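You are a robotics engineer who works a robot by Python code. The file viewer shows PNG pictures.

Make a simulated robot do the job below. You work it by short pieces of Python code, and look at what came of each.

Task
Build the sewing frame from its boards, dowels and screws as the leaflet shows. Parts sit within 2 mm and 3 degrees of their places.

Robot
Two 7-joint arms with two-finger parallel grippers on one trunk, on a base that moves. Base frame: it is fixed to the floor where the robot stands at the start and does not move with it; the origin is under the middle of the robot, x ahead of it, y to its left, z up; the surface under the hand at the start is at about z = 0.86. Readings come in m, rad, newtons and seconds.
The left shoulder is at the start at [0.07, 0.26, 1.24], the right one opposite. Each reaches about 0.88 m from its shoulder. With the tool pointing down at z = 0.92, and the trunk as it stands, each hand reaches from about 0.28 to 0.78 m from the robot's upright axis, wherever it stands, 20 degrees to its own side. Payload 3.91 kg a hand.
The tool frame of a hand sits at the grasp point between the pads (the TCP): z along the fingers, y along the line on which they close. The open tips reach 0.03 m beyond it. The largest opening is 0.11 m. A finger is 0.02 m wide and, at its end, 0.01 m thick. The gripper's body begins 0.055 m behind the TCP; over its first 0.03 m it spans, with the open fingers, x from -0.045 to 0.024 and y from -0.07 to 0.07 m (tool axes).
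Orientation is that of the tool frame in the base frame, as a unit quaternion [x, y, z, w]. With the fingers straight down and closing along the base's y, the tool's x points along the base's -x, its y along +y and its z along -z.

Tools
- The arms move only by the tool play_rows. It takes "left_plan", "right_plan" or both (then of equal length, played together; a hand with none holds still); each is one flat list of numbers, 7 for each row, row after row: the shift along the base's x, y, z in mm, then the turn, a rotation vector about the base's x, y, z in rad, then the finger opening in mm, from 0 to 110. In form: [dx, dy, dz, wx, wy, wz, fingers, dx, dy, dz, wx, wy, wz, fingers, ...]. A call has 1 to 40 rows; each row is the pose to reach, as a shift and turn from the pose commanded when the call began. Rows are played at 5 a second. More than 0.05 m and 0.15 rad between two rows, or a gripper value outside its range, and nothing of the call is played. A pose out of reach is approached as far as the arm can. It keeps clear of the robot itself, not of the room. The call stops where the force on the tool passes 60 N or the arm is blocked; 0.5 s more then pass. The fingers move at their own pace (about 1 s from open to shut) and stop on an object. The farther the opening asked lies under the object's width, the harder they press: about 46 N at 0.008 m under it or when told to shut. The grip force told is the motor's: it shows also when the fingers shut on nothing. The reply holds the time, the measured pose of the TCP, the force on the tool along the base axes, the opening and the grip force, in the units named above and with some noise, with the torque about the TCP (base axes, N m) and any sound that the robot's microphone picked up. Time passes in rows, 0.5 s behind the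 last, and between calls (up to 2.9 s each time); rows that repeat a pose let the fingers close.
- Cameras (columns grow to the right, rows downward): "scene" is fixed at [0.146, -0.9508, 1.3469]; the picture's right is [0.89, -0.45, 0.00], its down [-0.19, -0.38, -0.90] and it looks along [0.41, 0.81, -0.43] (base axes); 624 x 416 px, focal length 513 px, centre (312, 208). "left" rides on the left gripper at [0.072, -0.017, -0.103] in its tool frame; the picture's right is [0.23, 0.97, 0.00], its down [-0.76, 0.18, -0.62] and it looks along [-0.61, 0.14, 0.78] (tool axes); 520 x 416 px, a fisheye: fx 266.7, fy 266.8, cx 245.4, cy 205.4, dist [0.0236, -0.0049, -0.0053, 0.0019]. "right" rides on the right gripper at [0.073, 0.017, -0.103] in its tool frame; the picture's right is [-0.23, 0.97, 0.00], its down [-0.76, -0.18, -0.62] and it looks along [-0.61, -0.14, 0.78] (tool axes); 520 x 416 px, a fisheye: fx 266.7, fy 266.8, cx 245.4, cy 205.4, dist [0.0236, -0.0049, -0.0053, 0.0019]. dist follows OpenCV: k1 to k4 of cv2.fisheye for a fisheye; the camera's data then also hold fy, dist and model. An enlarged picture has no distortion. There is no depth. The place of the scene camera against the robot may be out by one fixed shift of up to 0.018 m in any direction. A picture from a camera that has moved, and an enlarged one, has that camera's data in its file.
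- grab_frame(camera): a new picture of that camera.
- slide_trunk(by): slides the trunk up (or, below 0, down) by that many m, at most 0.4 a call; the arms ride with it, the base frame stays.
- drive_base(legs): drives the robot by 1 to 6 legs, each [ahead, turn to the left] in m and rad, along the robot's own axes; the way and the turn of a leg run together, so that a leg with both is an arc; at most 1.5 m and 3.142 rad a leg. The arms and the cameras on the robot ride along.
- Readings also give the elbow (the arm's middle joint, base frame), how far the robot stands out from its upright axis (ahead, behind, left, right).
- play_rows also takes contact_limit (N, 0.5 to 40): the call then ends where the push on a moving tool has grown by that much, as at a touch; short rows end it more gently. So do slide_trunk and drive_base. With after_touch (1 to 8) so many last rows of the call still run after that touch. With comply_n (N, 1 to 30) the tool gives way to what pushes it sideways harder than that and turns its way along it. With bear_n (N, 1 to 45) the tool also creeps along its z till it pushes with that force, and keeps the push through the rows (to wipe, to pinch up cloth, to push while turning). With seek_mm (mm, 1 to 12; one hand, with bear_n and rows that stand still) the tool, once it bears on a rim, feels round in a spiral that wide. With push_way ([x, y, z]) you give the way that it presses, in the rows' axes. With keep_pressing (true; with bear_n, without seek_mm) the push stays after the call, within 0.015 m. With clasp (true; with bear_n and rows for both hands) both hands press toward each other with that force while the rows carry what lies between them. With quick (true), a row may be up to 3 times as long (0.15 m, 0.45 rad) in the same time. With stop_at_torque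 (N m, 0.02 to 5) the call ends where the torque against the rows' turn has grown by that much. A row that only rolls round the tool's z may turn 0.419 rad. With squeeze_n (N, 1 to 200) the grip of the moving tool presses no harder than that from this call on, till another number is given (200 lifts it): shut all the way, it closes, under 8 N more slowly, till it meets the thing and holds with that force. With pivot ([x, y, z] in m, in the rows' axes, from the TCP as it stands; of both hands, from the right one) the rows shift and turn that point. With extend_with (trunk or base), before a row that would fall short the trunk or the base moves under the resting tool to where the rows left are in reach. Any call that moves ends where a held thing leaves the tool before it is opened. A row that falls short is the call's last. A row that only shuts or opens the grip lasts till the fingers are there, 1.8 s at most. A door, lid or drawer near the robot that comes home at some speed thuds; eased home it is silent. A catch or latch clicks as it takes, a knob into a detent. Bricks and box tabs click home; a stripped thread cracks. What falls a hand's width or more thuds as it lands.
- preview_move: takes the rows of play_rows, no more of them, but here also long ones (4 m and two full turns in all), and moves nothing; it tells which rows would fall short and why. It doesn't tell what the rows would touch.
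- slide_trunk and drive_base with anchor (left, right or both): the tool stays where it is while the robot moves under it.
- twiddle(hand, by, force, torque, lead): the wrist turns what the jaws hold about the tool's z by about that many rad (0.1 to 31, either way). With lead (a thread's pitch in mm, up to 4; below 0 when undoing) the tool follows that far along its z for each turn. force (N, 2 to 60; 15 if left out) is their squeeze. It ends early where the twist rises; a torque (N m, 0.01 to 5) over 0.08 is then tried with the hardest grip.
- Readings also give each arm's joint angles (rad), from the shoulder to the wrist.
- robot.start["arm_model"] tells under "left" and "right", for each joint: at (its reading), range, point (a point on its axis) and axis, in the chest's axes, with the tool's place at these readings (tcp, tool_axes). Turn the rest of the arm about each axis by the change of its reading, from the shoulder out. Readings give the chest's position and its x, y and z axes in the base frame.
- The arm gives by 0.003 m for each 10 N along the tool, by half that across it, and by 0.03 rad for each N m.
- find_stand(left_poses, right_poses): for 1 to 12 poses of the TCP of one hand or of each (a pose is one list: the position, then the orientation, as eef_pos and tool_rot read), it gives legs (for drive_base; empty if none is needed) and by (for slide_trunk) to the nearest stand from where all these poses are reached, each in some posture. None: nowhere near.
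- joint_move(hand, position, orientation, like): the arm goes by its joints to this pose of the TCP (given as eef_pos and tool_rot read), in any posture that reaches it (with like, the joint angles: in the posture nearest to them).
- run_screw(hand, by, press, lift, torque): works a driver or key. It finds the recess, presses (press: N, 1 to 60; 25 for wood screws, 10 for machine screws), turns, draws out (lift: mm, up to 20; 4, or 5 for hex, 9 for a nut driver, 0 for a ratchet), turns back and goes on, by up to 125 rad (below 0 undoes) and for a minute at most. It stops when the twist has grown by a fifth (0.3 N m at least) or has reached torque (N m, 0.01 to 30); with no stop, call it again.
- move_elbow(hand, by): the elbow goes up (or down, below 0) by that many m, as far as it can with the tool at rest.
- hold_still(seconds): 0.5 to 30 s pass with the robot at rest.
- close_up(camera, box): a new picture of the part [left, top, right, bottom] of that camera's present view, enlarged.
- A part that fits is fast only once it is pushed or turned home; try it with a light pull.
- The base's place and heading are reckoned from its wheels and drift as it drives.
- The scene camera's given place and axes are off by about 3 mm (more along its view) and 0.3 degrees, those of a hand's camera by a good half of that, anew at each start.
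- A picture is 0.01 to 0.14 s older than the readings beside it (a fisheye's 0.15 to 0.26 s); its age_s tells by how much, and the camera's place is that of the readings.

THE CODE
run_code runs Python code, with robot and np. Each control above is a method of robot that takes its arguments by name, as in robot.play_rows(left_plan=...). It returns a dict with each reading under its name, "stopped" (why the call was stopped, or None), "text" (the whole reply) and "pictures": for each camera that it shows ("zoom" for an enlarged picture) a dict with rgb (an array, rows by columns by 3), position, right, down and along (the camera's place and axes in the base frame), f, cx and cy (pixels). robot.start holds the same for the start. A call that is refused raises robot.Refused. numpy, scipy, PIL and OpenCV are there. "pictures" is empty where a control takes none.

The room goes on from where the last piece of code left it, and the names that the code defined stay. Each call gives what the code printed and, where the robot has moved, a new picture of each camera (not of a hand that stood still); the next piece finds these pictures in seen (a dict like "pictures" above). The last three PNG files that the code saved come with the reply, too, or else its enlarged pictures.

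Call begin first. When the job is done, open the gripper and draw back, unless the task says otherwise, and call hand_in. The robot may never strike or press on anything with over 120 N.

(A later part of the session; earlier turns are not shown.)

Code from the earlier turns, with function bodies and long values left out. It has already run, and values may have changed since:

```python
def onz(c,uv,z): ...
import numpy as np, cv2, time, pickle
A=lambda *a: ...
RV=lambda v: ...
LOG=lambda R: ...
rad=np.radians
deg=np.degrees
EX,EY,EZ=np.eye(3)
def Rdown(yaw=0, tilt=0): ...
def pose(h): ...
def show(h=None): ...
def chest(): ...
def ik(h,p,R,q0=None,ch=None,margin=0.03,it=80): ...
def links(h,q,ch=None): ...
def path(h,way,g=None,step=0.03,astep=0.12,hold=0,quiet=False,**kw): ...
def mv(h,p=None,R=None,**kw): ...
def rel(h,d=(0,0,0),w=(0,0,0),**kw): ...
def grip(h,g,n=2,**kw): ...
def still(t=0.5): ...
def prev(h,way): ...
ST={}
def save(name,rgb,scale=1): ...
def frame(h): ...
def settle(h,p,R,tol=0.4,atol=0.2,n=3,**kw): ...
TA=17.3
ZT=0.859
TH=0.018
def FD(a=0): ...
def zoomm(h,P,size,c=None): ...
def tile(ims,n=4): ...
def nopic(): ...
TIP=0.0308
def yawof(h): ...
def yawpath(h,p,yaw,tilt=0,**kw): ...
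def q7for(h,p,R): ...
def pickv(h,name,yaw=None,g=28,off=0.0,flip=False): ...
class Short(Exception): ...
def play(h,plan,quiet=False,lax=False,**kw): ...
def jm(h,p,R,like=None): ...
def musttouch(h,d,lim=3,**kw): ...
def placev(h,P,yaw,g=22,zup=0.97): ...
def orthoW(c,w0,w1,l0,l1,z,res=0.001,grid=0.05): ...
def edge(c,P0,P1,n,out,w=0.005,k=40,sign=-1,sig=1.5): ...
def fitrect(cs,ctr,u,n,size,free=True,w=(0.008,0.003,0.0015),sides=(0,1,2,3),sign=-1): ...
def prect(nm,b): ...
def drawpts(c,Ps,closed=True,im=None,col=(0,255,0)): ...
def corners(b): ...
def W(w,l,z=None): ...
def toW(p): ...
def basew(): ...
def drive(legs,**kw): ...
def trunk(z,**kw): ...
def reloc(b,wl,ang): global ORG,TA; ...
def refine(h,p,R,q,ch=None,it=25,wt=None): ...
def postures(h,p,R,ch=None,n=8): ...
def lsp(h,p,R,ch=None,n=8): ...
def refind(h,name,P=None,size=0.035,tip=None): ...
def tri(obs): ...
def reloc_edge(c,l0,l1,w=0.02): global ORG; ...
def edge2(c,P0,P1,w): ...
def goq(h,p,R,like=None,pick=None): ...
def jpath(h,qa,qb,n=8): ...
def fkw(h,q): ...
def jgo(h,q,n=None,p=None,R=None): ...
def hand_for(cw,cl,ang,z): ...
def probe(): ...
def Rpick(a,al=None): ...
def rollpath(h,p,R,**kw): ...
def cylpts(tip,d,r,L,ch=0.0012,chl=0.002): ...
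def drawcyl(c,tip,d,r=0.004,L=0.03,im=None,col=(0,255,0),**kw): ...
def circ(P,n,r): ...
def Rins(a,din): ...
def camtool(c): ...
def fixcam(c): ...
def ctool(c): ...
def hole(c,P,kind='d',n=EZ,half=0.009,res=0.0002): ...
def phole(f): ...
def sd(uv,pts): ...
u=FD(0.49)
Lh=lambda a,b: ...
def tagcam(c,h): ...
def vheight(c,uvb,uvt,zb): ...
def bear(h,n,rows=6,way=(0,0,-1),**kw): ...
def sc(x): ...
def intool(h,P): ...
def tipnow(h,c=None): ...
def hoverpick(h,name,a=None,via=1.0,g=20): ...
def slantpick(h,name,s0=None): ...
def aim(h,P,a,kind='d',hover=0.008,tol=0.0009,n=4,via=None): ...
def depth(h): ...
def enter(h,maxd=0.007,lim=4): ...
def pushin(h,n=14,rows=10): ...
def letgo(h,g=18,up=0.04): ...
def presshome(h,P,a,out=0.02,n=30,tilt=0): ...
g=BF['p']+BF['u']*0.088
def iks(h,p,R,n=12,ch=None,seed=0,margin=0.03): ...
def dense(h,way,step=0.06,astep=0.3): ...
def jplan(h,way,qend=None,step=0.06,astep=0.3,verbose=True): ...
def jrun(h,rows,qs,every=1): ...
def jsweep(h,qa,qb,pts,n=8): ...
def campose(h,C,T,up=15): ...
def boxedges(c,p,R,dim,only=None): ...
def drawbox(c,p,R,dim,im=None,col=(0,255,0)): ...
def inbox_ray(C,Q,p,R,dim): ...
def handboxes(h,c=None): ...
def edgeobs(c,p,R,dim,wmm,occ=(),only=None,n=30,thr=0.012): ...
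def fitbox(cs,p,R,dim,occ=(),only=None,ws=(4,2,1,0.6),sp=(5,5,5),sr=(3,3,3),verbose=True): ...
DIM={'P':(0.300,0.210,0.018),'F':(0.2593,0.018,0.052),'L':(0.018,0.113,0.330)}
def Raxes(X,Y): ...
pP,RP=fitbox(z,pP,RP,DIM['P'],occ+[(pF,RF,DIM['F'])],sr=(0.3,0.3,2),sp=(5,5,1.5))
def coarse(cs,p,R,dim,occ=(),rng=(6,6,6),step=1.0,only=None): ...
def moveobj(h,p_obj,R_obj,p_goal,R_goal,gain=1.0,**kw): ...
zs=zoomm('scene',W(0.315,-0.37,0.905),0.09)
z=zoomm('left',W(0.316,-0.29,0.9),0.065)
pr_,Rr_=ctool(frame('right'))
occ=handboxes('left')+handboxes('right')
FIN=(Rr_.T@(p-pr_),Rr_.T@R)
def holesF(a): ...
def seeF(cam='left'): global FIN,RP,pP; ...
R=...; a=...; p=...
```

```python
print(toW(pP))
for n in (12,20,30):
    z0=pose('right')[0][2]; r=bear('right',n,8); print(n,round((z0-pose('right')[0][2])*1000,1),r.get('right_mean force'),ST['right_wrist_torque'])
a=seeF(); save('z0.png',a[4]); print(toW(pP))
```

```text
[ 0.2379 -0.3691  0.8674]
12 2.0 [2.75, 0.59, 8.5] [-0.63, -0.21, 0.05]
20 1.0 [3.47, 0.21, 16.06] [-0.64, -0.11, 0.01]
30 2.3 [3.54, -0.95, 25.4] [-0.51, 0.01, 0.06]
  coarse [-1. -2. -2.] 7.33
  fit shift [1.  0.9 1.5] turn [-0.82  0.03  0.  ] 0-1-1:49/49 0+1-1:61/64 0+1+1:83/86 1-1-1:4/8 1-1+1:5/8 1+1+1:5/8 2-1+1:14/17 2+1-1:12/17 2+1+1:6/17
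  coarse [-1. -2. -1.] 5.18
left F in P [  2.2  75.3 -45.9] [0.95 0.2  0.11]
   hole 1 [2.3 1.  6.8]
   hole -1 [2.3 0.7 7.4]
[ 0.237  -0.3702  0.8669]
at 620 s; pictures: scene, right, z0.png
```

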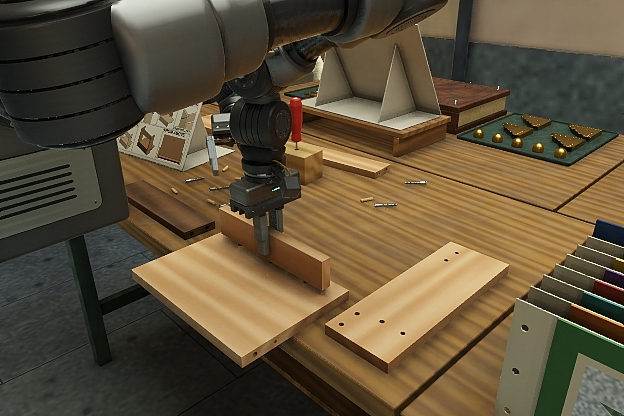

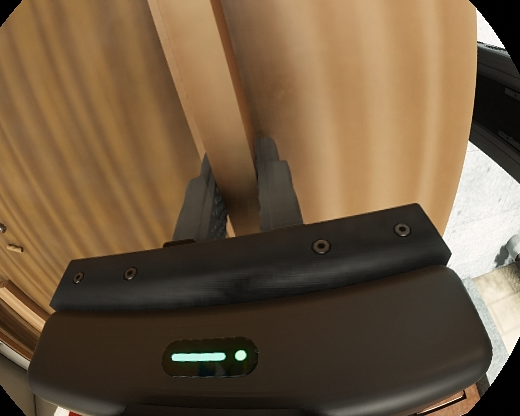

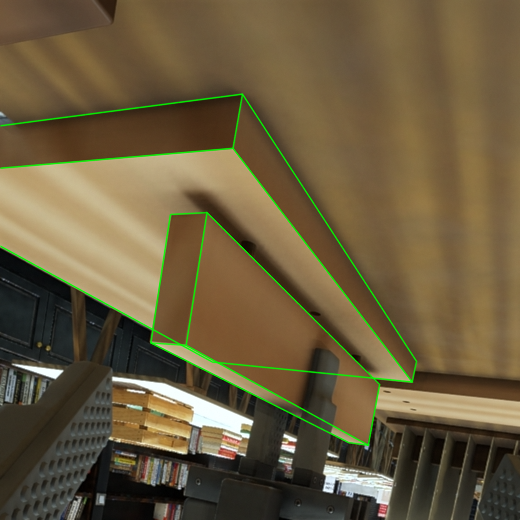

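```python
pt,Rt=pose('right'); 
play('right',[0,0,0]+list(FD()*(-0.008))+[0],lax=True) if False else None
for n in (36,45):
    z0=pose('right')[0][2]; r=bear('right',n,16); print(n,round((z0-pose('right')[0][2])*1000,1),r.get('right_mean force'),ST['right_wrist_torque'])
show('right'); a=seeF(); save('z0.png',a[4]); print(toW(pP))
```

```text
36 2.0 [3.88, -2.25, 33.26] [-0.46, 0.06, 0.06]
45 2.1 [4.27, -3.52, 42.06] [-0.2, 0.21, 0.05]
right p [ 0.4086 -0.2497  0.9275] z [ 0.008 -0.003 -1.   ] x [ 0.311 -0.95   0.005] F [5.1, -3.7, 44.6] T [-0.2, 0.21, 0.05] gap 0.0178 gf 45.9 q [ 1.72  0.12 -2.08  2.08 -1.07 -0.1   1.89]
  coarse [-1.  1.  0.] 7.19
  fit shift [-0.4 -1.1  1.7] turn [-1.05 -0.57  0.27] 0-1-1:43/49 0+1-1:58/63 0+1+1:69/74 1-1-1:6/8 1-1+1:8/8 1+1+1:5/8 2-1+1:14/17 2+1-1:16/17 2+1+1:6/17
  coarse [-0.  1.  1.] 5.32
left F in P [  0.4  74.  -41.5] [ 0.39 -0.08 -0.06]
   hole 1 [ 0.4 -0.2 11.6]
   hole -1 [ 0.4 -0.1 11.3]
[ 0.2371 -0.3689  0.8683]
at 627 s; pictures: scene, right, z0.png
```

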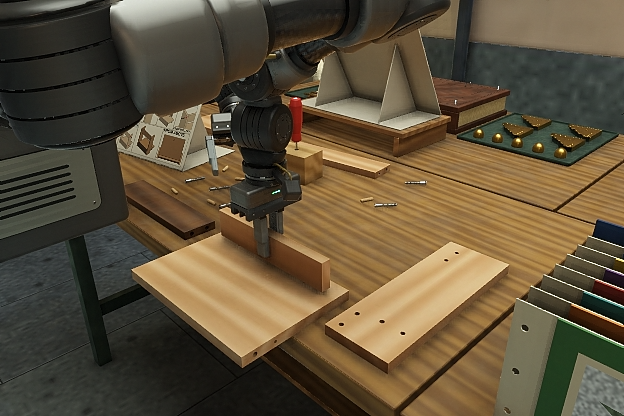

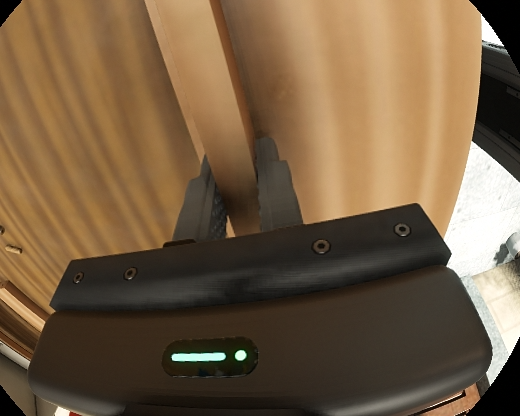

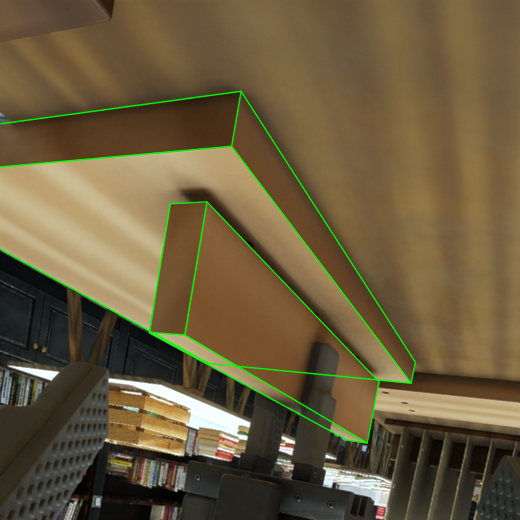

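```python
lib=r'''
def pressat(h,P,R,n,K=A(0,0,0.03),hover=0.008,rows=12,up=0.015):
    P=A(P); mv(h,P+EZ*(hover+0.006)-R@K,R); mv(h,P+EZ*hover-R@K,R,step=0.008,hold=1); settle(h,P+EZ*hover-R@K,R,1.5,1,1)
    hh=lambda:((pose(h)[0]+pose(h)[1]@K)[2]-P[2])*1000
    musttouch(h,(0,0,-hover-0.012),4,step=0.001); bear(h,min(8,n),5); h0=hh()
    bear(h,n*0.6,6); bear(h,n,rows); h1=hh(); F=ST[h+'_force']; bear(h,3,8); h2=hh()
    print('  press: %.1f -> %.1f -> %.1f'%(h0,h1,h2),F); rel(h,(0,0,up),step=0.008)
'''
open('lib25.py','w').write(lib); exec(lib)
bear('right',2,10); grip('right',34,2); rel('right',(0,0,0.05),step=0.012); grip('right',0,2)
Rp=Rdown(TA+90); Ft=lambda s,gap: pP+RP@A(s*0.085,0.074,-0.061-gap)
mv('left',pose('left')[0]+FD(90)*0.07+EZ*0.02)
pressat('right',Ft(1,0.0065),Rp,32); pressat('right',Ft(-1,0.0065),Rp,45); pressat('right',Ft(1,0.002),Rp,45); pressat('right',Ft(-1,0.0),Rp,45,up=0.05)
still(0.5); zs=zoomm('scene',W(0.31,-0.37,0.895),0.09); save('z0.png',zs['rgb'],1.8)
```

```text
press: 0.2 -> 0.0 -> 0.0 [0.9, -2.0, 31.5]
  press: 0.2 -> -2.8 -> -2.7 [3.6, -5.7, 43.3]
  press: 4.5 -> 2.2 -> 1.5 [1.8, 1.8, 42.9]
  press: 5.3 -> 2.1 -> 2.2 [1.3, -5.5, 43.9]
at 689 s; pictures: scene, right, left, z0.png
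```

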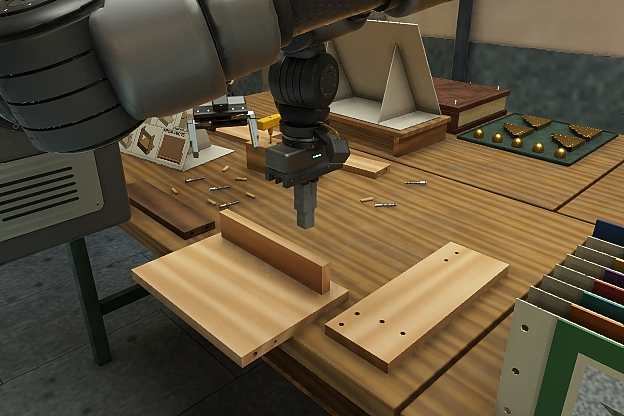

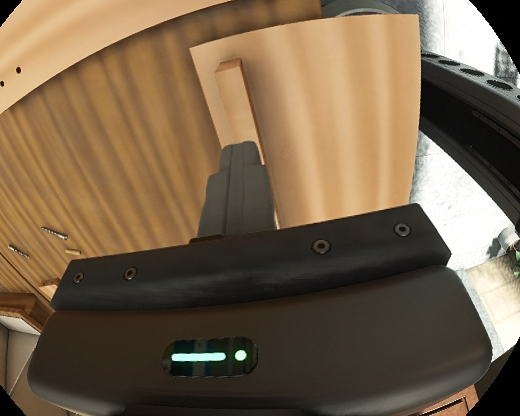

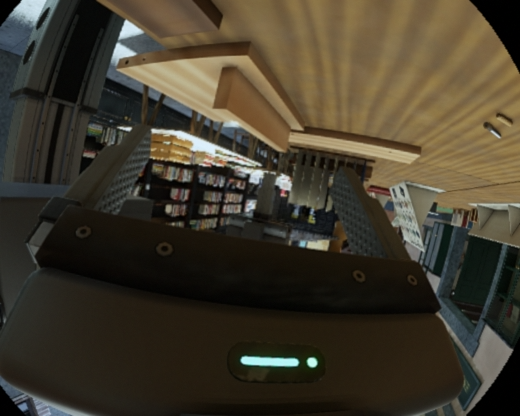

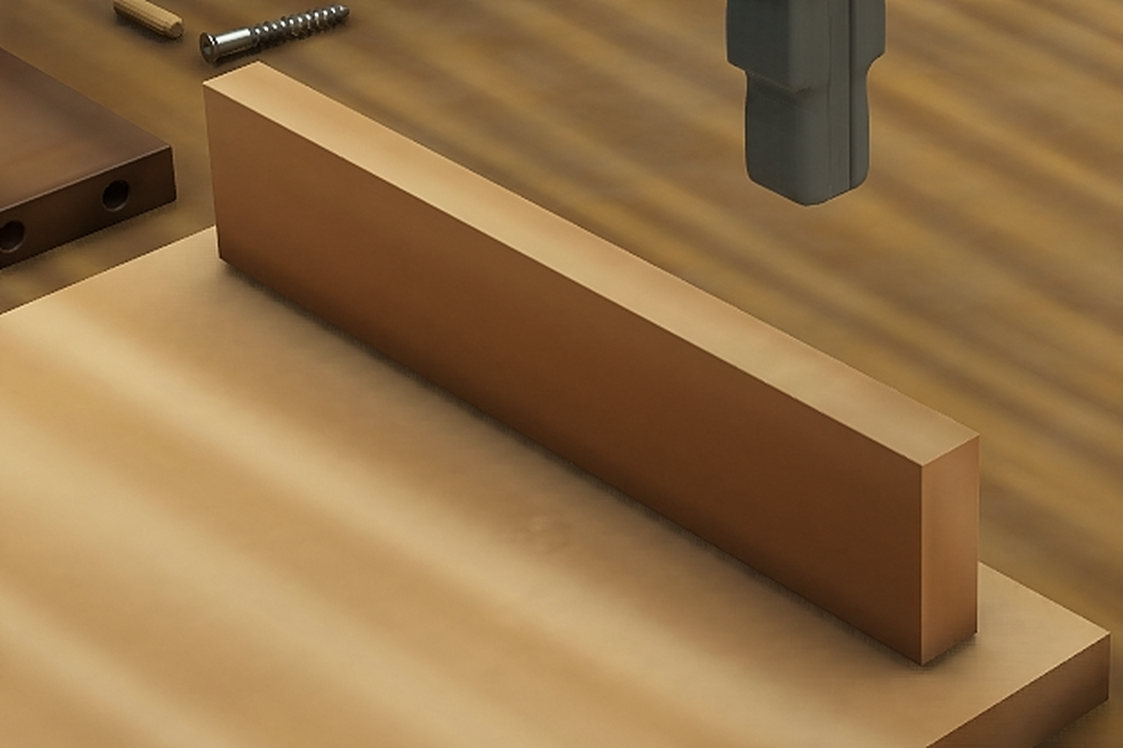

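```python
mv('right',pose('right')[0]+EZ*0.05)
p,R=campose('left',W(0.46,-0.08,0.965),W(0.31,-0.31,0.885)); mv('left',p,R); still(0.6)
def gapF():
    global pP,RP
    c=frame('left'); z=zoomm('left',W(0.316,-0.31,0.89),0.10,c); occ=handboxes('left',c)+handboxes('right')
    p=pP+RP@A(0,0.074,-0.037)
    q=coarse(z,pP,RP,DIM['P'],occ+[(p,RP,DIM['F'])],(4,4,2)); pP,RP=fitbox(z,q,RP,DIM['P'],occ+[(p,RP,DIM['F'])],sr=(0.2,0.2,1),sp=(3,3,1.5),ws=(2,1,0.6),verbose=False)
    p=coarse(z,pP+RP@A(0,0.074,-0.037),RP,DIM['F'],occ,(0,0,3),0.5); p,R=fitbox(z,p,RP,DIM['F'],occ,sp=(0.1,0.1,3),sr=(1,0.1,0.1),ws=(1.5,1,0.6))
    holesF((p,R,pP,RP)); return z,p,R
z,p,R=gapF(); z2=zoomm('left',W(0.32,-0.26,0.88),0.035); save('z0.png',tile([drawbox(z,p,R,DIM['F']),z2['rgb']]),1.3)
```

```text
coarse [-1.  1. -1.] 4.8
  coarse [0.  0.  0.5] 8.7
  fit shift [-0.1  0.  -0.4] turn [0.25 0.04 0.09] 0-1-1:86/86 0+1-1:33/86 0+1+1:61/86 1-1-1:7/8 1-1+1:8/8 1+1+1:8/8 2-1+1:13/17 2+1-1:17/17 2+1+1:16/17
   hole 1 [ 0.1 -0.3 15.5]
   hole -1 [ 0.1  0.  16.2]
at 692 s; pictures: scene, right, left, z0.png
```

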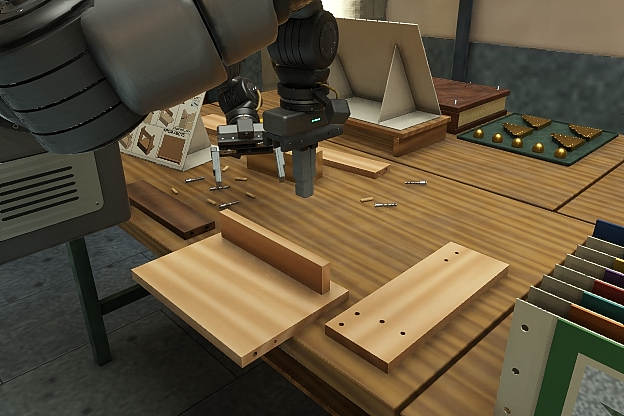

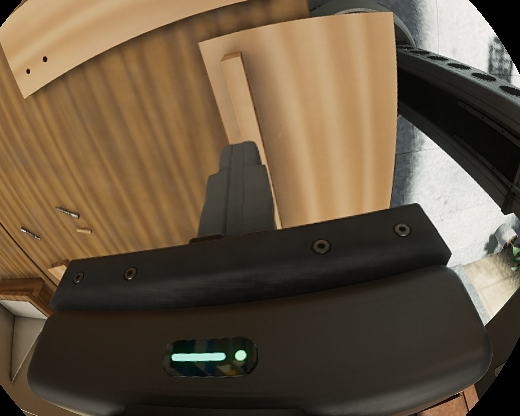

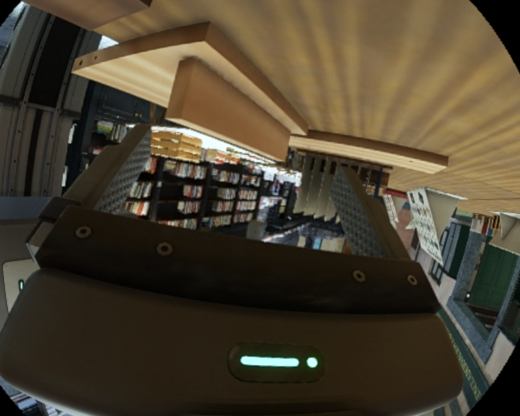

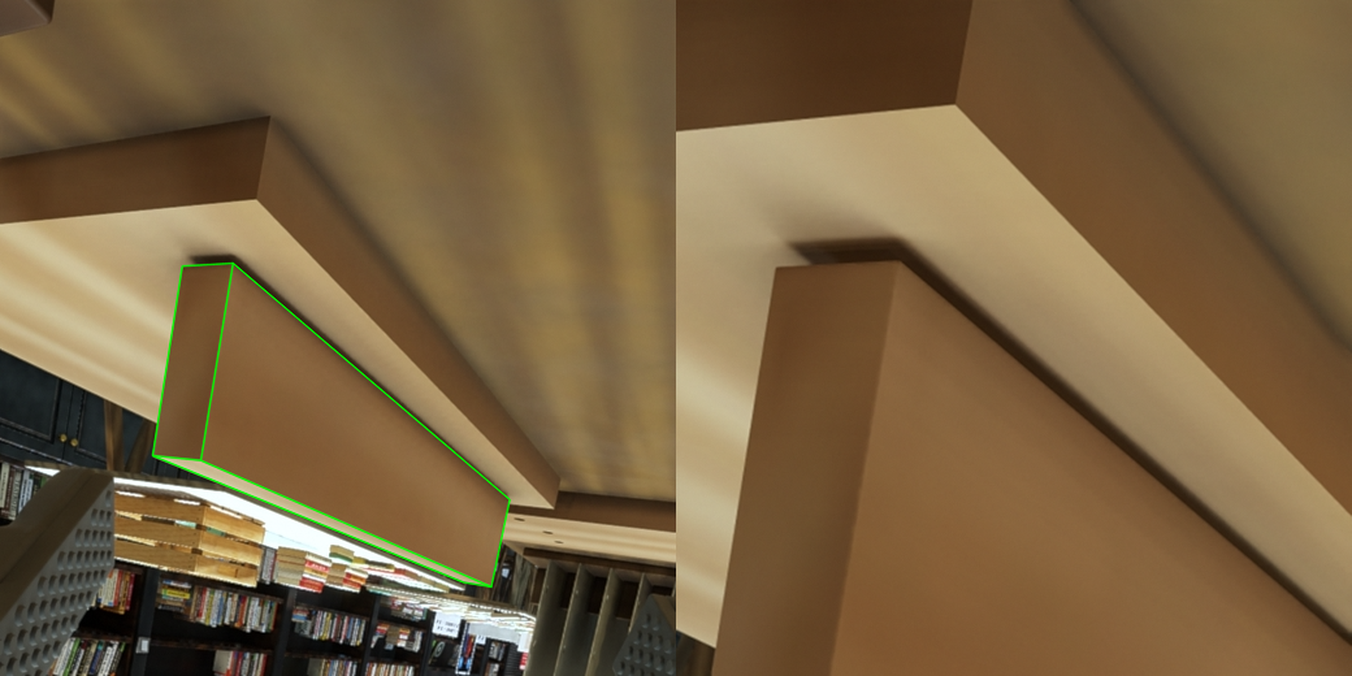

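```python
pl,Rl=pose('left'); mv('left',pl+FD(90)*0.08+EZ*0.03)
Ft=lambda x,gap: pP+RP@A(x,0.074,-0.061-gap)
pressat('right',Ft(0.11,0.0025),Rp,45,rows=16); pressat('right',Ft(-0.11,0.002),Rp,45,rows=16); pressat('right',Ft(0.11,0.001),Rp,45,rows=16,up=0.06)
mv('right',W(0.33,-0.45,1.05))
mv('left',pl,Rl); still(0.6)
z,p,R=gapF(); z2=zoomm('left',W(0.32,-0.26,0.88),0.035); save('z0.png',tile([drawbox(z,p,R,DIM['F']),z2['rgb']]),1.3)
```

```text
press: 1.8 -> -0.6 -> -1.6 [1.3, -0.1, 43.0]
  press: 2.1 -> -1.4 -> -1.3 [1.4, -5.1, 45.5]
  press: 1.2 -> 0.8 -> 0.8 [3.3, -0.9, 46.2]
  coarse [ 2. -1.  2.] 4.72
  coarse [ 0.  0. -2.] 8.72
  fit shift [-0.1  0.1  0.2] turn [-0.09  0.13  0.1 ] 0-1-1:86/86 0+1-1:25/86 0+1+1:86/86 1-1-1:7/8 1-1+1:8/8 1+1+1:8/8 2-1+1:4/17 2+1-1:17/17 2+1+1:12/17
   hole 1 [ 0.  -0.3 17.9]
   hole -1 [ 0.   0.  17.7]
at 740 s; pictures: scene, right, z0.png
```

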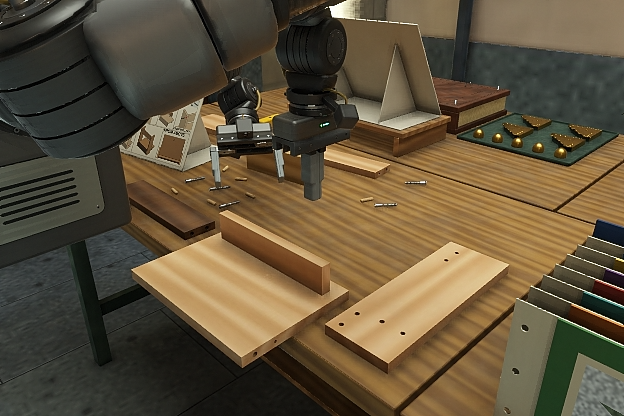

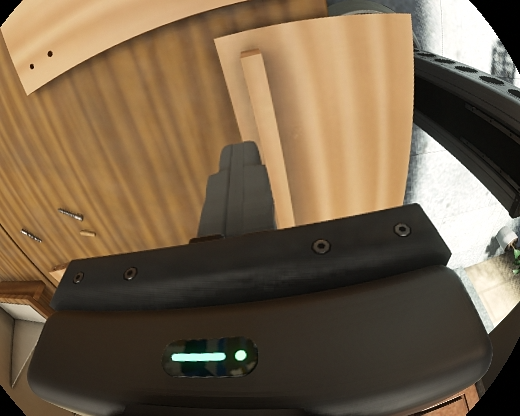

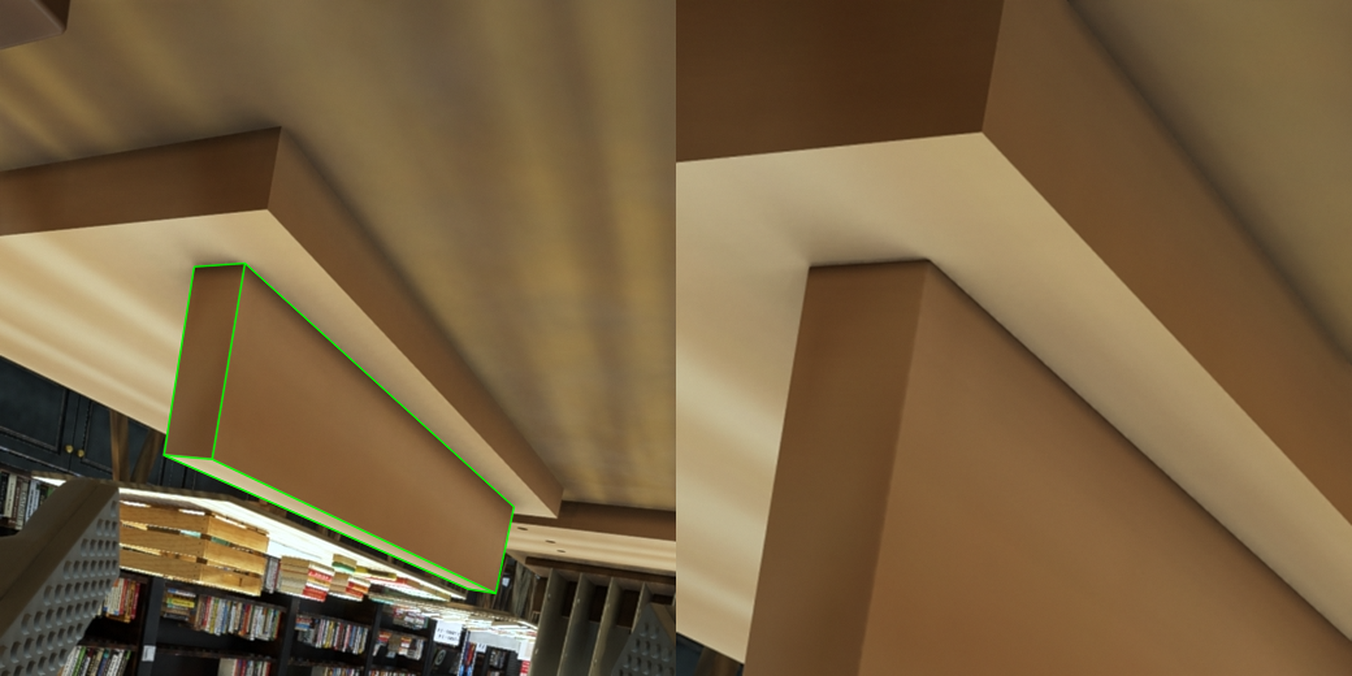

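```python
mv('left',W(0.42,-0.02,1.15),Rdown(TA-80,20))
trunk(1.30); mv('right',W(0.36,-0.58,1.08),Rdown(TA+170),g=80); still(0.6); show('right')
c=frame('right'); z=zoomm('right',W(0.36,-0.6,ZT+TH),0.15,c)
b=fitrect([z,c],W(0.4229,-0.603,ZT+TH),FD(),EZ,(0.33,0.113),free=False,sides=(1,2,3),w=(0.015,0.006,0.003)); prect('L',b); BL=b
p=b['p']-b['u']*0.188; p[2]=0.95; R=Rdown(TA+180); print(prev('right',[(p,R),(p-EZ*0.056,R),(p-EZ*0.056+FD()*0.15,R)]))
save('z0.png',orthoW(c,0.2,0.8,-0.95,-0.4,ZT,0.001))
```

```text
trunk  1.297
right p [ 0.5214 -0.439   1.0794] z [-0.004 -0.    -1.   ] x [ 0.992  0.128 -0.004] F [-0.3, -0.5, -0.3] T [-0.01, -0.01, -0.01] gap 0.0798 gf 0.1 q [ 2.03  0.77 -2.07  2.17 -1.24  0.18 -0.04]
L [ 0.4285 -0.5989  0.877 ] ang 0.5 size [330. 113.] [0, 58, 49, 8]
every row is in reach
at 747 s; pictures: scene, right, left, z0.png
```

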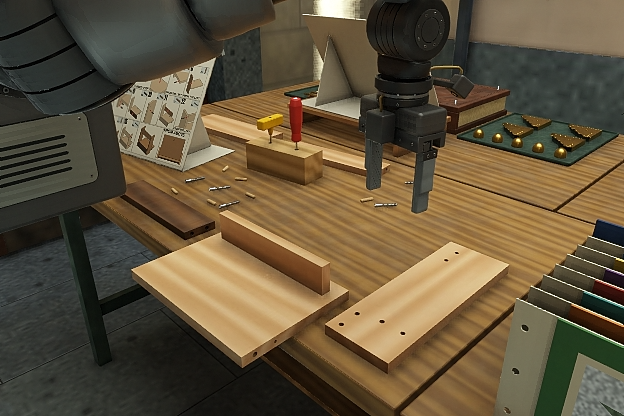

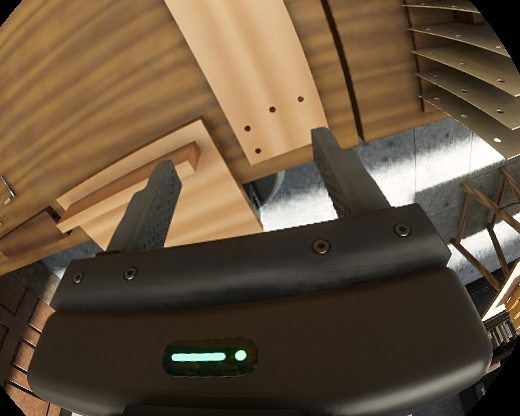

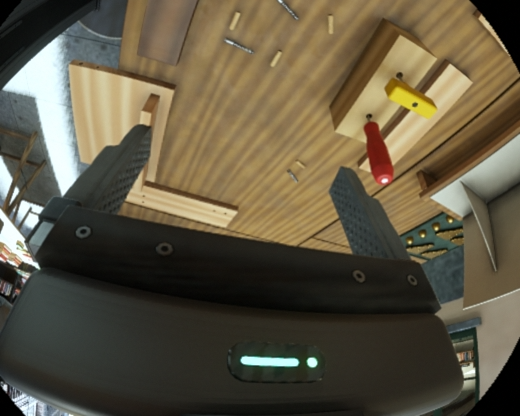

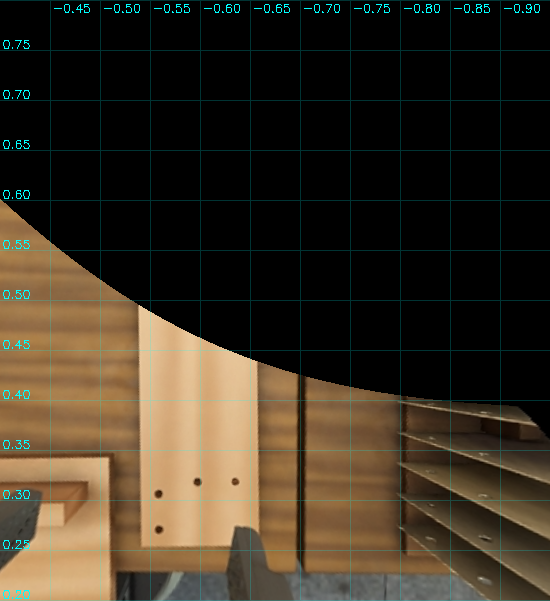

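```python
zp=ZT+TIP+0.005
mv('right',p,R); p[2]=zp; r=mv('right',p,R,step=0.01,contact_limit=6); assert r['stopped'] is None
mv('right',p+FD()*0.143,R,step=0.01); show('right'); rel('right',-FD()*0.012); rel('right',(0,0,0.08))
yawpath('right',W(0.58,-0.60,1.03),TA+260,g=108); still(0.6); show('right')
c=frame('right'); 
b=fitrect([c],W(0.558,-0.599,ZT+TH),FD(),EZ,(0.33,0.113),free=False,w=(0.015,0.006,0.003)); prect('L',b); BL=b
save('z0.png',drawpts(c,corners(b)))
```

```text
right p [ 0.5491 -0.4528  0.8932] z [ 0.002  0.002 -1.   ] x [0.954 0.301 0.002] F [-3.2, -0.9, 0.3] T [-0.02, 0.07, -0.1] gap 0.0797 gf 0.0 q [ 1.5   0.75 -2.06  1.83 -1.06 -0.18 -0.52]
right p [ 0.7347 -0.3911  1.0325] z [-0.001 -0.002 -1.   ] x [-0.133  0.991 -0.001] F [0.3, -0.5, 0.2] T [0.03, -0.02, -0.02] gap 0.1078 gf 0.1 q [ 1.76  0.37 -2.23  1.02 -1.14  0.45 -2.28]
L [ 0.5571 -0.5996  0.877 ] ang 0.15 size [330. 113.] [31, 21, 25, 21]
at 759 s; pictures: scene, right, z0.png
```

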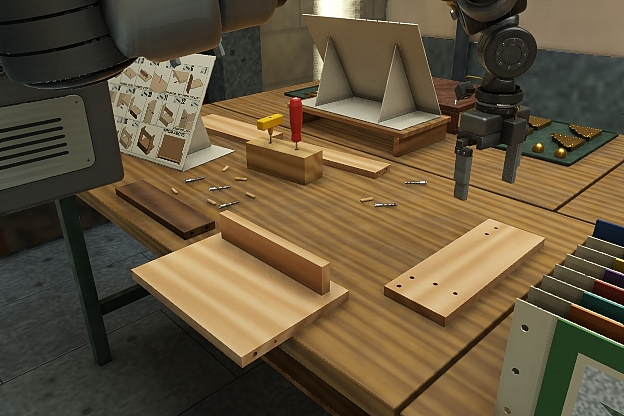

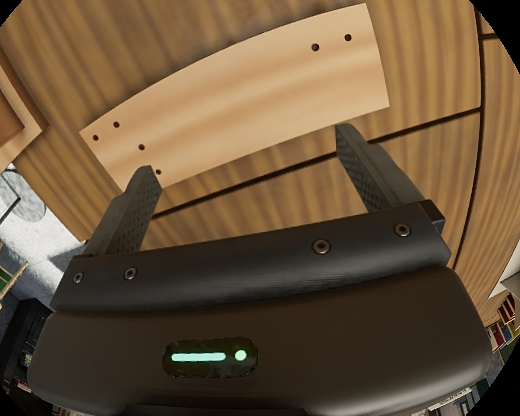

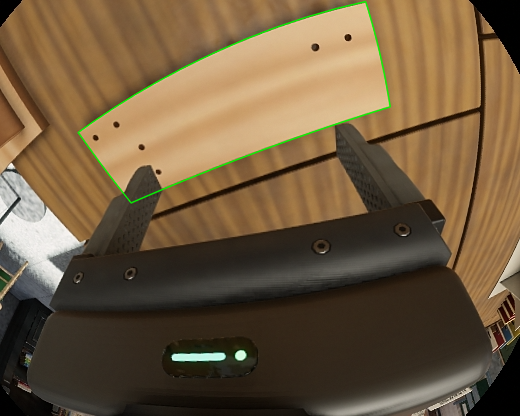

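```python
def arcpush(b,ang,yawoff,along=0.05,rO=0.097):
    u,v=b['u'],b['v']; O=b['p']-u*rO; O[2]=zp
    p=b['p']+u*along-v*(0.0565+0.010); p[2]=zp; R=Rdown(TA+b['a']+yawoff)
    yawpath('right',p-v*0.012+EZ*0.07,TA+b['a']+yawoff,g=108)
    way=[(O+RV(EZ*rad(a))@(p-O),RV(EZ*rad(a))@R) for a in np.linspace(0,ang,int(ang/5)+1)]
    t=prev('right',[(p-v*0.012,R)]+way[::3]+way[-1:]); print(t); assert 'every' in t
    r=mv('right',p-v*0.012,R,step=0.012,contact_limit=6); assert r['stopped'] is None
    path('right',way,step=0.008,astep=0.05); show('right')
    dR=RV(EZ*rad(ang)); rel('right',-(dR@v)*0.012); rel('right',(0,0,0.12))
    g=O+dR@(b['p']-O); g[2]=ZT+TH; return g,dR@u
g,u=arcpush(BL,45,270); mv('right',g+EZ*0.2); still(0.6)
c=frame('right'); b=fitrect([c],g,u,EZ,(0.33,0.113),free=False,w=(0.02,0.008,0.003)); prect('L',b); BL=b
save('z0.png',drawpts(c,corners(b)))
```

```text
right hand would fall short: row 1, 2, 3, 4, 5, 6 (row 1: joint 3 at its end (1 is at the shoulder); short by 0.022 m and 0.0 rad; another posture of the arm reaches the last pose; with extend_with the robot looks for a place from which the rows are in reach)
Traceback (most recent call last):
  File "code100", line 11, in <module>
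    g,u=arcpush(BL,45,270); mv('right',g+EZ*0.2); still(0.6)
        ~~~~~~~^^^^^^^^^^^
  File "code100", line 6, in arcpush
    t=prev('right',[(p-v*0.012,R)]+way[::3]+way[-1:]); print(t); assert 'every' in t
                                                                        ^^^^^^^^^^^^
AssertionError
at 761 s; pictures: scene, right
```

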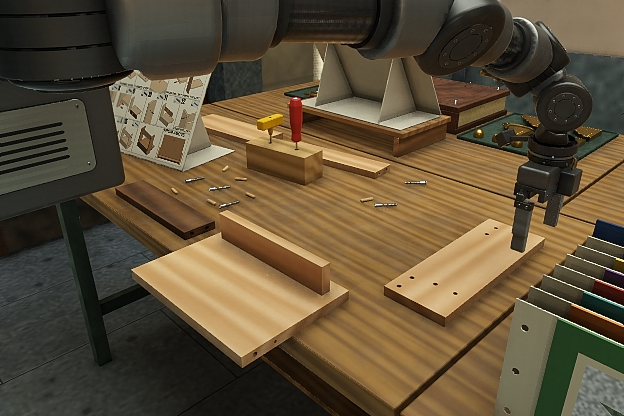

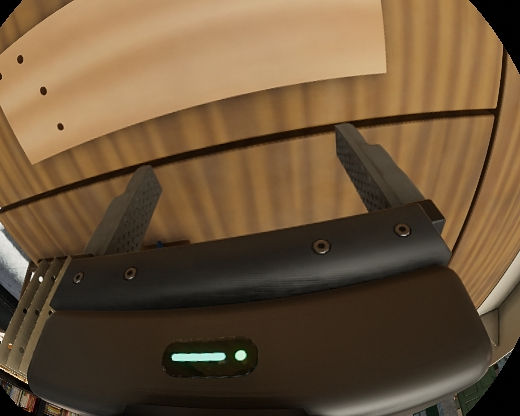

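```python
mv('right',W(0.52,-0.62,1.03)); drive([[0.10,0]]); trunk(1.26); still(0.5)
c=frame('right'); b=fitrect([c],BL['p'],BL['u'],EZ,(0.33,0.113),free=False,w=(0.015,0.006,0.003)); prect('L',b); BL=b
g,u=arcpush(BL,45,270); mv('right',g+EZ*0.2); still(0.6)
c=frame('right'); b=fitrect([c],g,u,EZ,(0.33,0.113),free=False,w=(0.02,0.008,0.003)); prect('L',b); BL=b
save('z0.png',drawpts(c,corners(b)))
```

```text
drive  (array([ 0.0212, -0.2806]), 0.1, 1.3195)
trunk  1.2611
L [ 0.5559 -0.5998  0.877 ] ang -0.03 size [330. 113.] [49, 39, 36, 15]
every row is in reach
right p [ 0.7473 -0.3284  0.894 ] z [ 0.006  0.007 -1.   ] x [-0.885  0.466 -0.002] F [1.2, 0.4, -1.0] T [0.03, -0.01, -0.01] gap 0.1078 gf 0.3 q [ 1.65  0.43 -2.16  1.39 -1.02  0.17 -2.94]
L [ 0.5236 -0.5147  0.877 ] ang 37.95 size [330. 113.] [32, 24, 32, 27]
at 779 s; pictures: scene, right, left, z0.png
```

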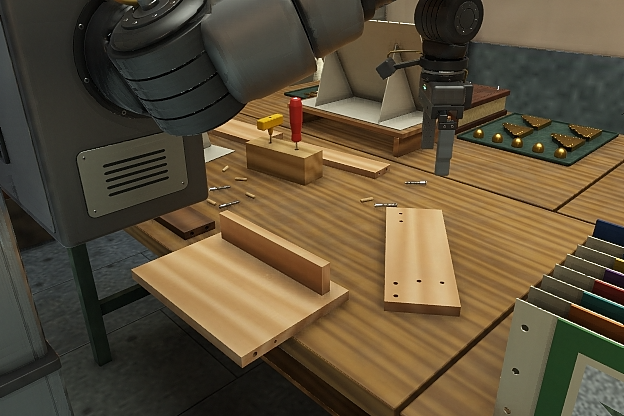

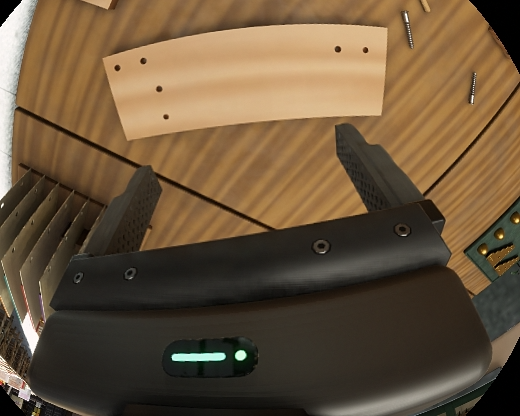

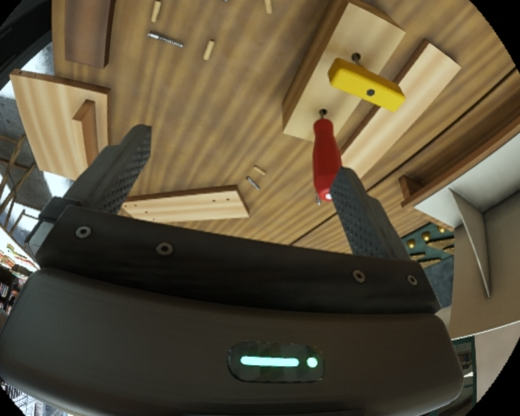

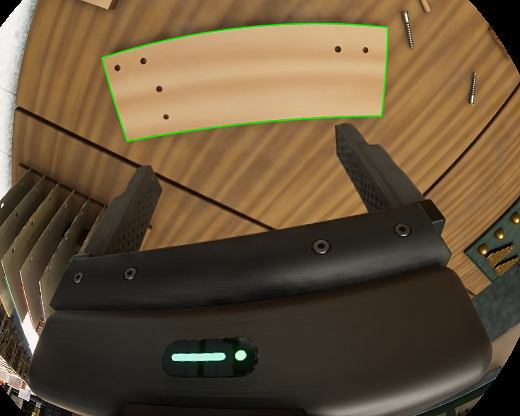

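```python
yawpath('right',W(0.55,-0.52,1.03),TA+220)
g,u=arcpush(BL,57,90,along=0.075,rO=0.075); mv('right',g+EZ*0.2); still(0.6)
c=frame('right'); b=fitrect([c],g,u,EZ,(0.33,0.113),free=False,w=(0.02,0.008,0.003)); prect('L',b); BL=b
save('z0.png',drawpts(c,corners(b)))
```

```text
every row is in reach
right p [ 0.6191 -0.2255  0.8949] z [-0.001  0.004 -1.   ] x [0.927 0.375 0.001] F [0.7, -0.1, 1.0] T [0.12, -0.01, -0.08] gap 0.1078 gf 0.1 q [ 1.61  0.25 -2.05  1.7  -1.1  -0.01 -0.22]
L [ 0.4533 -0.4714  0.877 ] ang 93.53 size [330. 113.] [4, 7, 8, 8]
at 797 s; pictures: scene, right, z0.png
```

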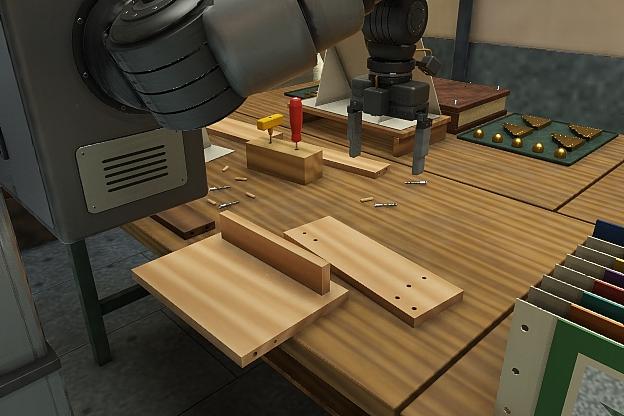

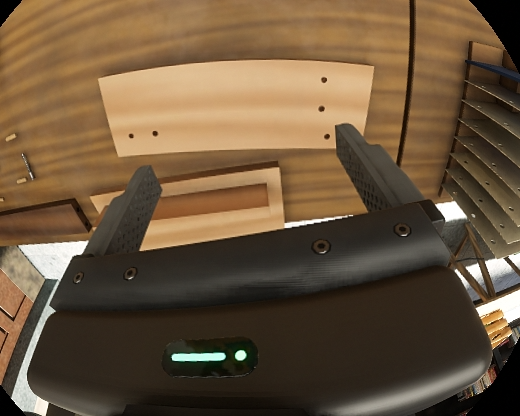

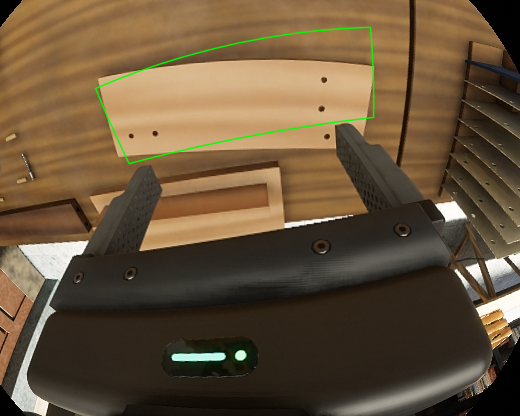

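```python
def rectfrom(c,uvs,size,z=None):
    C4=[onz(c,A(uv),ZT+TH if z is None else z) for uv in uvs]
    return fitrect([c],np.mean(C4,0),C4[1]-C4[0]+C4[2]-C4[3],EZ,size,free=False,w=(0.008,0.003,0.002))
BL=rectfrom(c,[(374,67),(98,77),(118,156),(364,147)],(0.33,0.113)); prect('L',BL)
R=Rdown(TA+BL['a']+90); p=BL['p']+BL['v']*(0.0565+0.02); p[2]=zp; print(toW(p))
goal=W(0.485,-0.47,zp)+FD(97+90)*0.0665; Rg2=Rdown(TA+97+90)
mv('right',p+EZ*0.08,R); r=mv('right',p,R,step=0.012,contact_limit=6); assert r['stopped'] is None
mv('right',goal,Rg2,step=0.006,astep=0.03); rel('right',-FD()*0.01); rel('right',(0,0,0.12)); mv('right',W(0.5,-0.47,1.08)); still(0.6)
c=frame('right'); BL=fitrect([c],W(0.485,-0.47,ZT+TH),FD(97),EZ,(0.33,0.113),free=False,w=(0.02,0.008,0.003)); prect('L',BL)
save('z0.png',drawpts(c,corners(BL)))
```

```text
L [ 0.4364 -0.4676  0.877 ] ang 83.35 size [330. 113.] [27, 23, 29, 34]
[ 0.3604 -0.4588  0.8948]
L [ 0.4855 -0.4683  0.877 ] ang 96.41 size [330. 113.] [24, 34, 24, 33]
at 809 s; pictures: scene, right, z0.png
```

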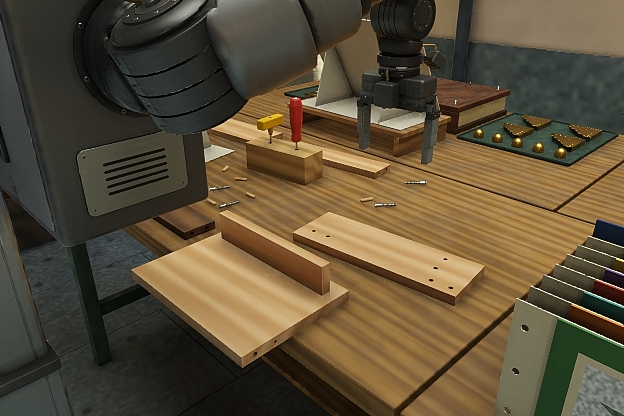

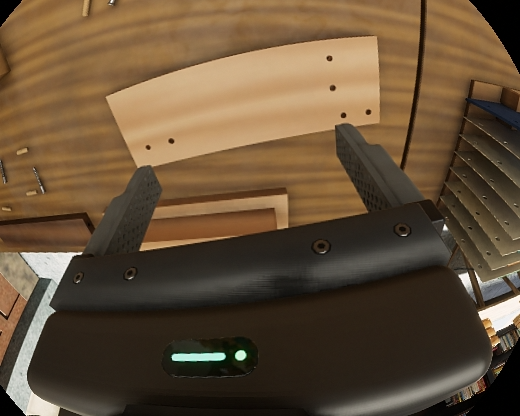

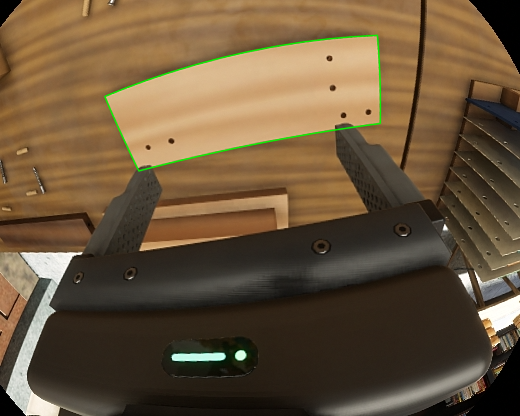

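```python
lib=r'''
def segd(a,b,P):
    P=np.atleast_2d(P); t=np.clip((P-a)@(b-a)/((b-a)@(b-a)),0,1); return np.linalg.norm(a+t[:,None]*(b-a)-P,axis=1).min()
def armclear(h,q,P,ch=None):
    Lk=links(h,q,ch); return [round(float(segd(Lk[i],Lk[j],P)-r),3) for i,j,r in[(1,3,0.07),(3,4,0.055),(4,5,0.05),(5,6,0.05)]]
def redtop(): return np.array([W(0.63,-0.092,z) for z in(1.053,1.02,0.99)])
'''
open('lib26.py','w').write(lib); exec(lib)
mv('right',W(0.45,-0.55,1.1)); mv('left',W(0.55,-0.05,1.17),Rdown(TA-60,10)); drive([[0.045,0]])
mv('left',W(0.72,-0.05,1.15),Rdown(TA-75,5),lax=True); still(0.6); show('left'); c=frame('left')
save('z0.png',orthoW(c,0.55,0.9,-0.4,0.15,ZT+TH,0.0007))
for cz in(1.26,1.33):
    c0,Rc=chest(); c0[2]=cz
    for l_,tl in[(-0.14,0),(-0.17,0),(-0.075,0)]:
        q,e=ik('left',W(0.76,l_,0.893),Rdown(TA-85,tl),None,(c0,Rc),0.0); print(cz,l_,q.round(2),round(e,4),armclear('left',q,redtop(),(c0,Rc)))
```

```text
drive  (array([ 0.0625, -0.2786]), -0.07, 1.2597)
left p [0.7016 0.1728 1.1503] z [ 0.048 -0.079 -0.996] x [-0.538  0.838 -0.092] F [0.6, -0.3, 0.2] T [0.0, 0.01, 0.0] gap 0.1096 gf 0.1 q [ 2.06  0.25 -2.23  1.07 -1.25  0.72  1.07]
1.26 -0.14 [ 1.49 -0.17 -2.57  0.4  -0.94  0.82  0.98] 0.0023 [0.13, 0.066, 0.085, 0.086]
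1.26 -0.17 [ 1.48 -0.22 -2.57  0.38 -0.94  0.81  1.03] 0.0063 [0.133, 0.078, 0.095, 0.094]
1.26 -0.075 [ 1.53 -0.03 -2.5   0.53 -0.94  0.73  0.91] 0.0002 [0.141, 0.06, 0.075, 0.081]
1.33 -0.14 [ 1.32 -0.2  -2.57  0.23 -0.88  0.8   0.97] 0.0182 [0.149, 0.07, 0.074, 0.072]
1.33 -0.17 [ 1.32 -0.24 -2.57  0.22 -0.88  0.8   1.02] 0.0233 [0.154, 0.083, 0.083, 0.08]
1.33 -0.075 [ 1.33 -0.1  -2.57  0.25 -0.87  0.8   0.88] 0.0079 [0.144, 0.053, 0.065, 0.072]
at 816 s; pictures: scene, right, left, z0.png
```

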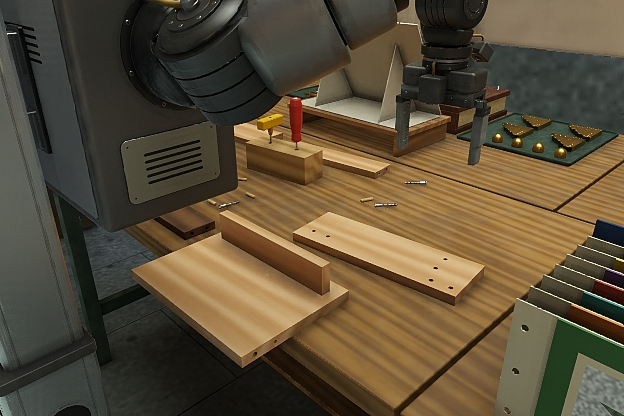

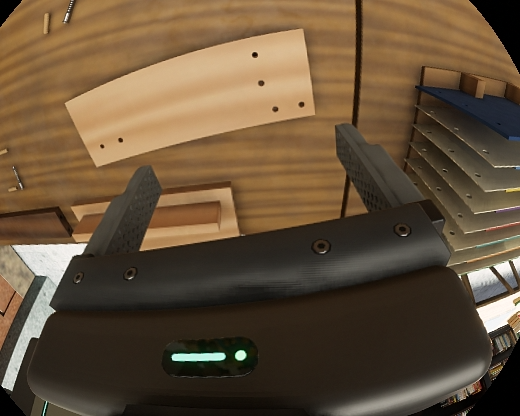

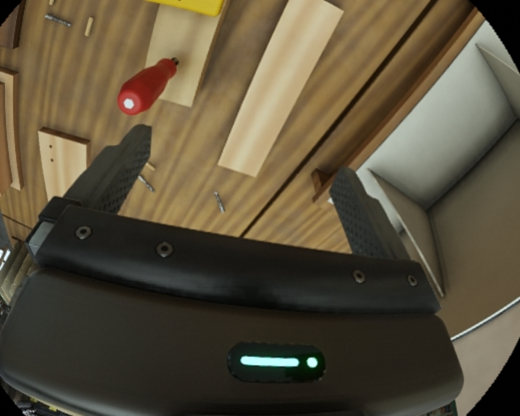

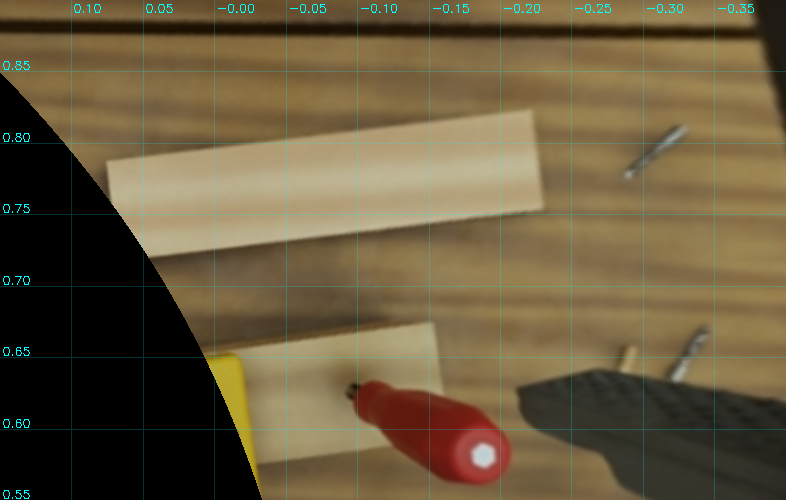

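```python
z=zoomm('left',W(0.77,-0.09,ZT+TH),0.17,c)
BC=fitrect([z,c],W(0.77,-0.077,ZT+TH),FD(97),EZ,(0.30,0.07),w=(0.008,0.003,0.002)); prect('C',BC)
trunk(1.215); R=Rdown(TA+BC['a']-180); g=BC['p'].copy(); g[2]=ZT+TIP+0.003
way=[(W(0.745,-0.075,1.03),R),(g+EZ*0.05,R),(g,R)]; t=prev('left',way); print(t)
if 'every' in t:
    path('left',way[:2],g=100,step=0.02,contact_limit=8); r=mv('left',g,R,step=0.008,contact_limit=6); assert r['stopped'] is None
    grip('left',55,3); show('left'); rel('left',(0,0,0.025),step=0.008); r=still(1); print(r['left_mean force']); show('left')
```

```text
C [ 0.7708 -0.0774  0.877 ] ang 97.0 size [300.9  71.2] [58, 54, 56, 80]
trunk  1.2162
every row is in reach
left p [0.7597 0.1621 0.8946] z [-0.004 -0.002 -1.   ] x [-0.419  0.908 -0.   ] F [0.4, -0.4, 0.0] T [-0.3, -0.23, 0.04] gap 0.0697 gf 45.7 q [ 1.6  -0.06 -2.55  0.49 -0.98  0.84  0.93]
[-0.14, 0.0, -2.46]
left p [0.7599 0.1621 0.9179] z [-0.004 -0.002 -1.   ] x [-0.419  0.908 -0.   ] F [-0.8, -0.7, -3.0] T [0.0, 0.0, 0.0] gap 0.0697 gf 46.3 q [ 1.65 -0.05 -2.54  0.52 -1.02  0.85  0.92]
at 830 s; pictures: scene, right, left, 958_zoom.png
```

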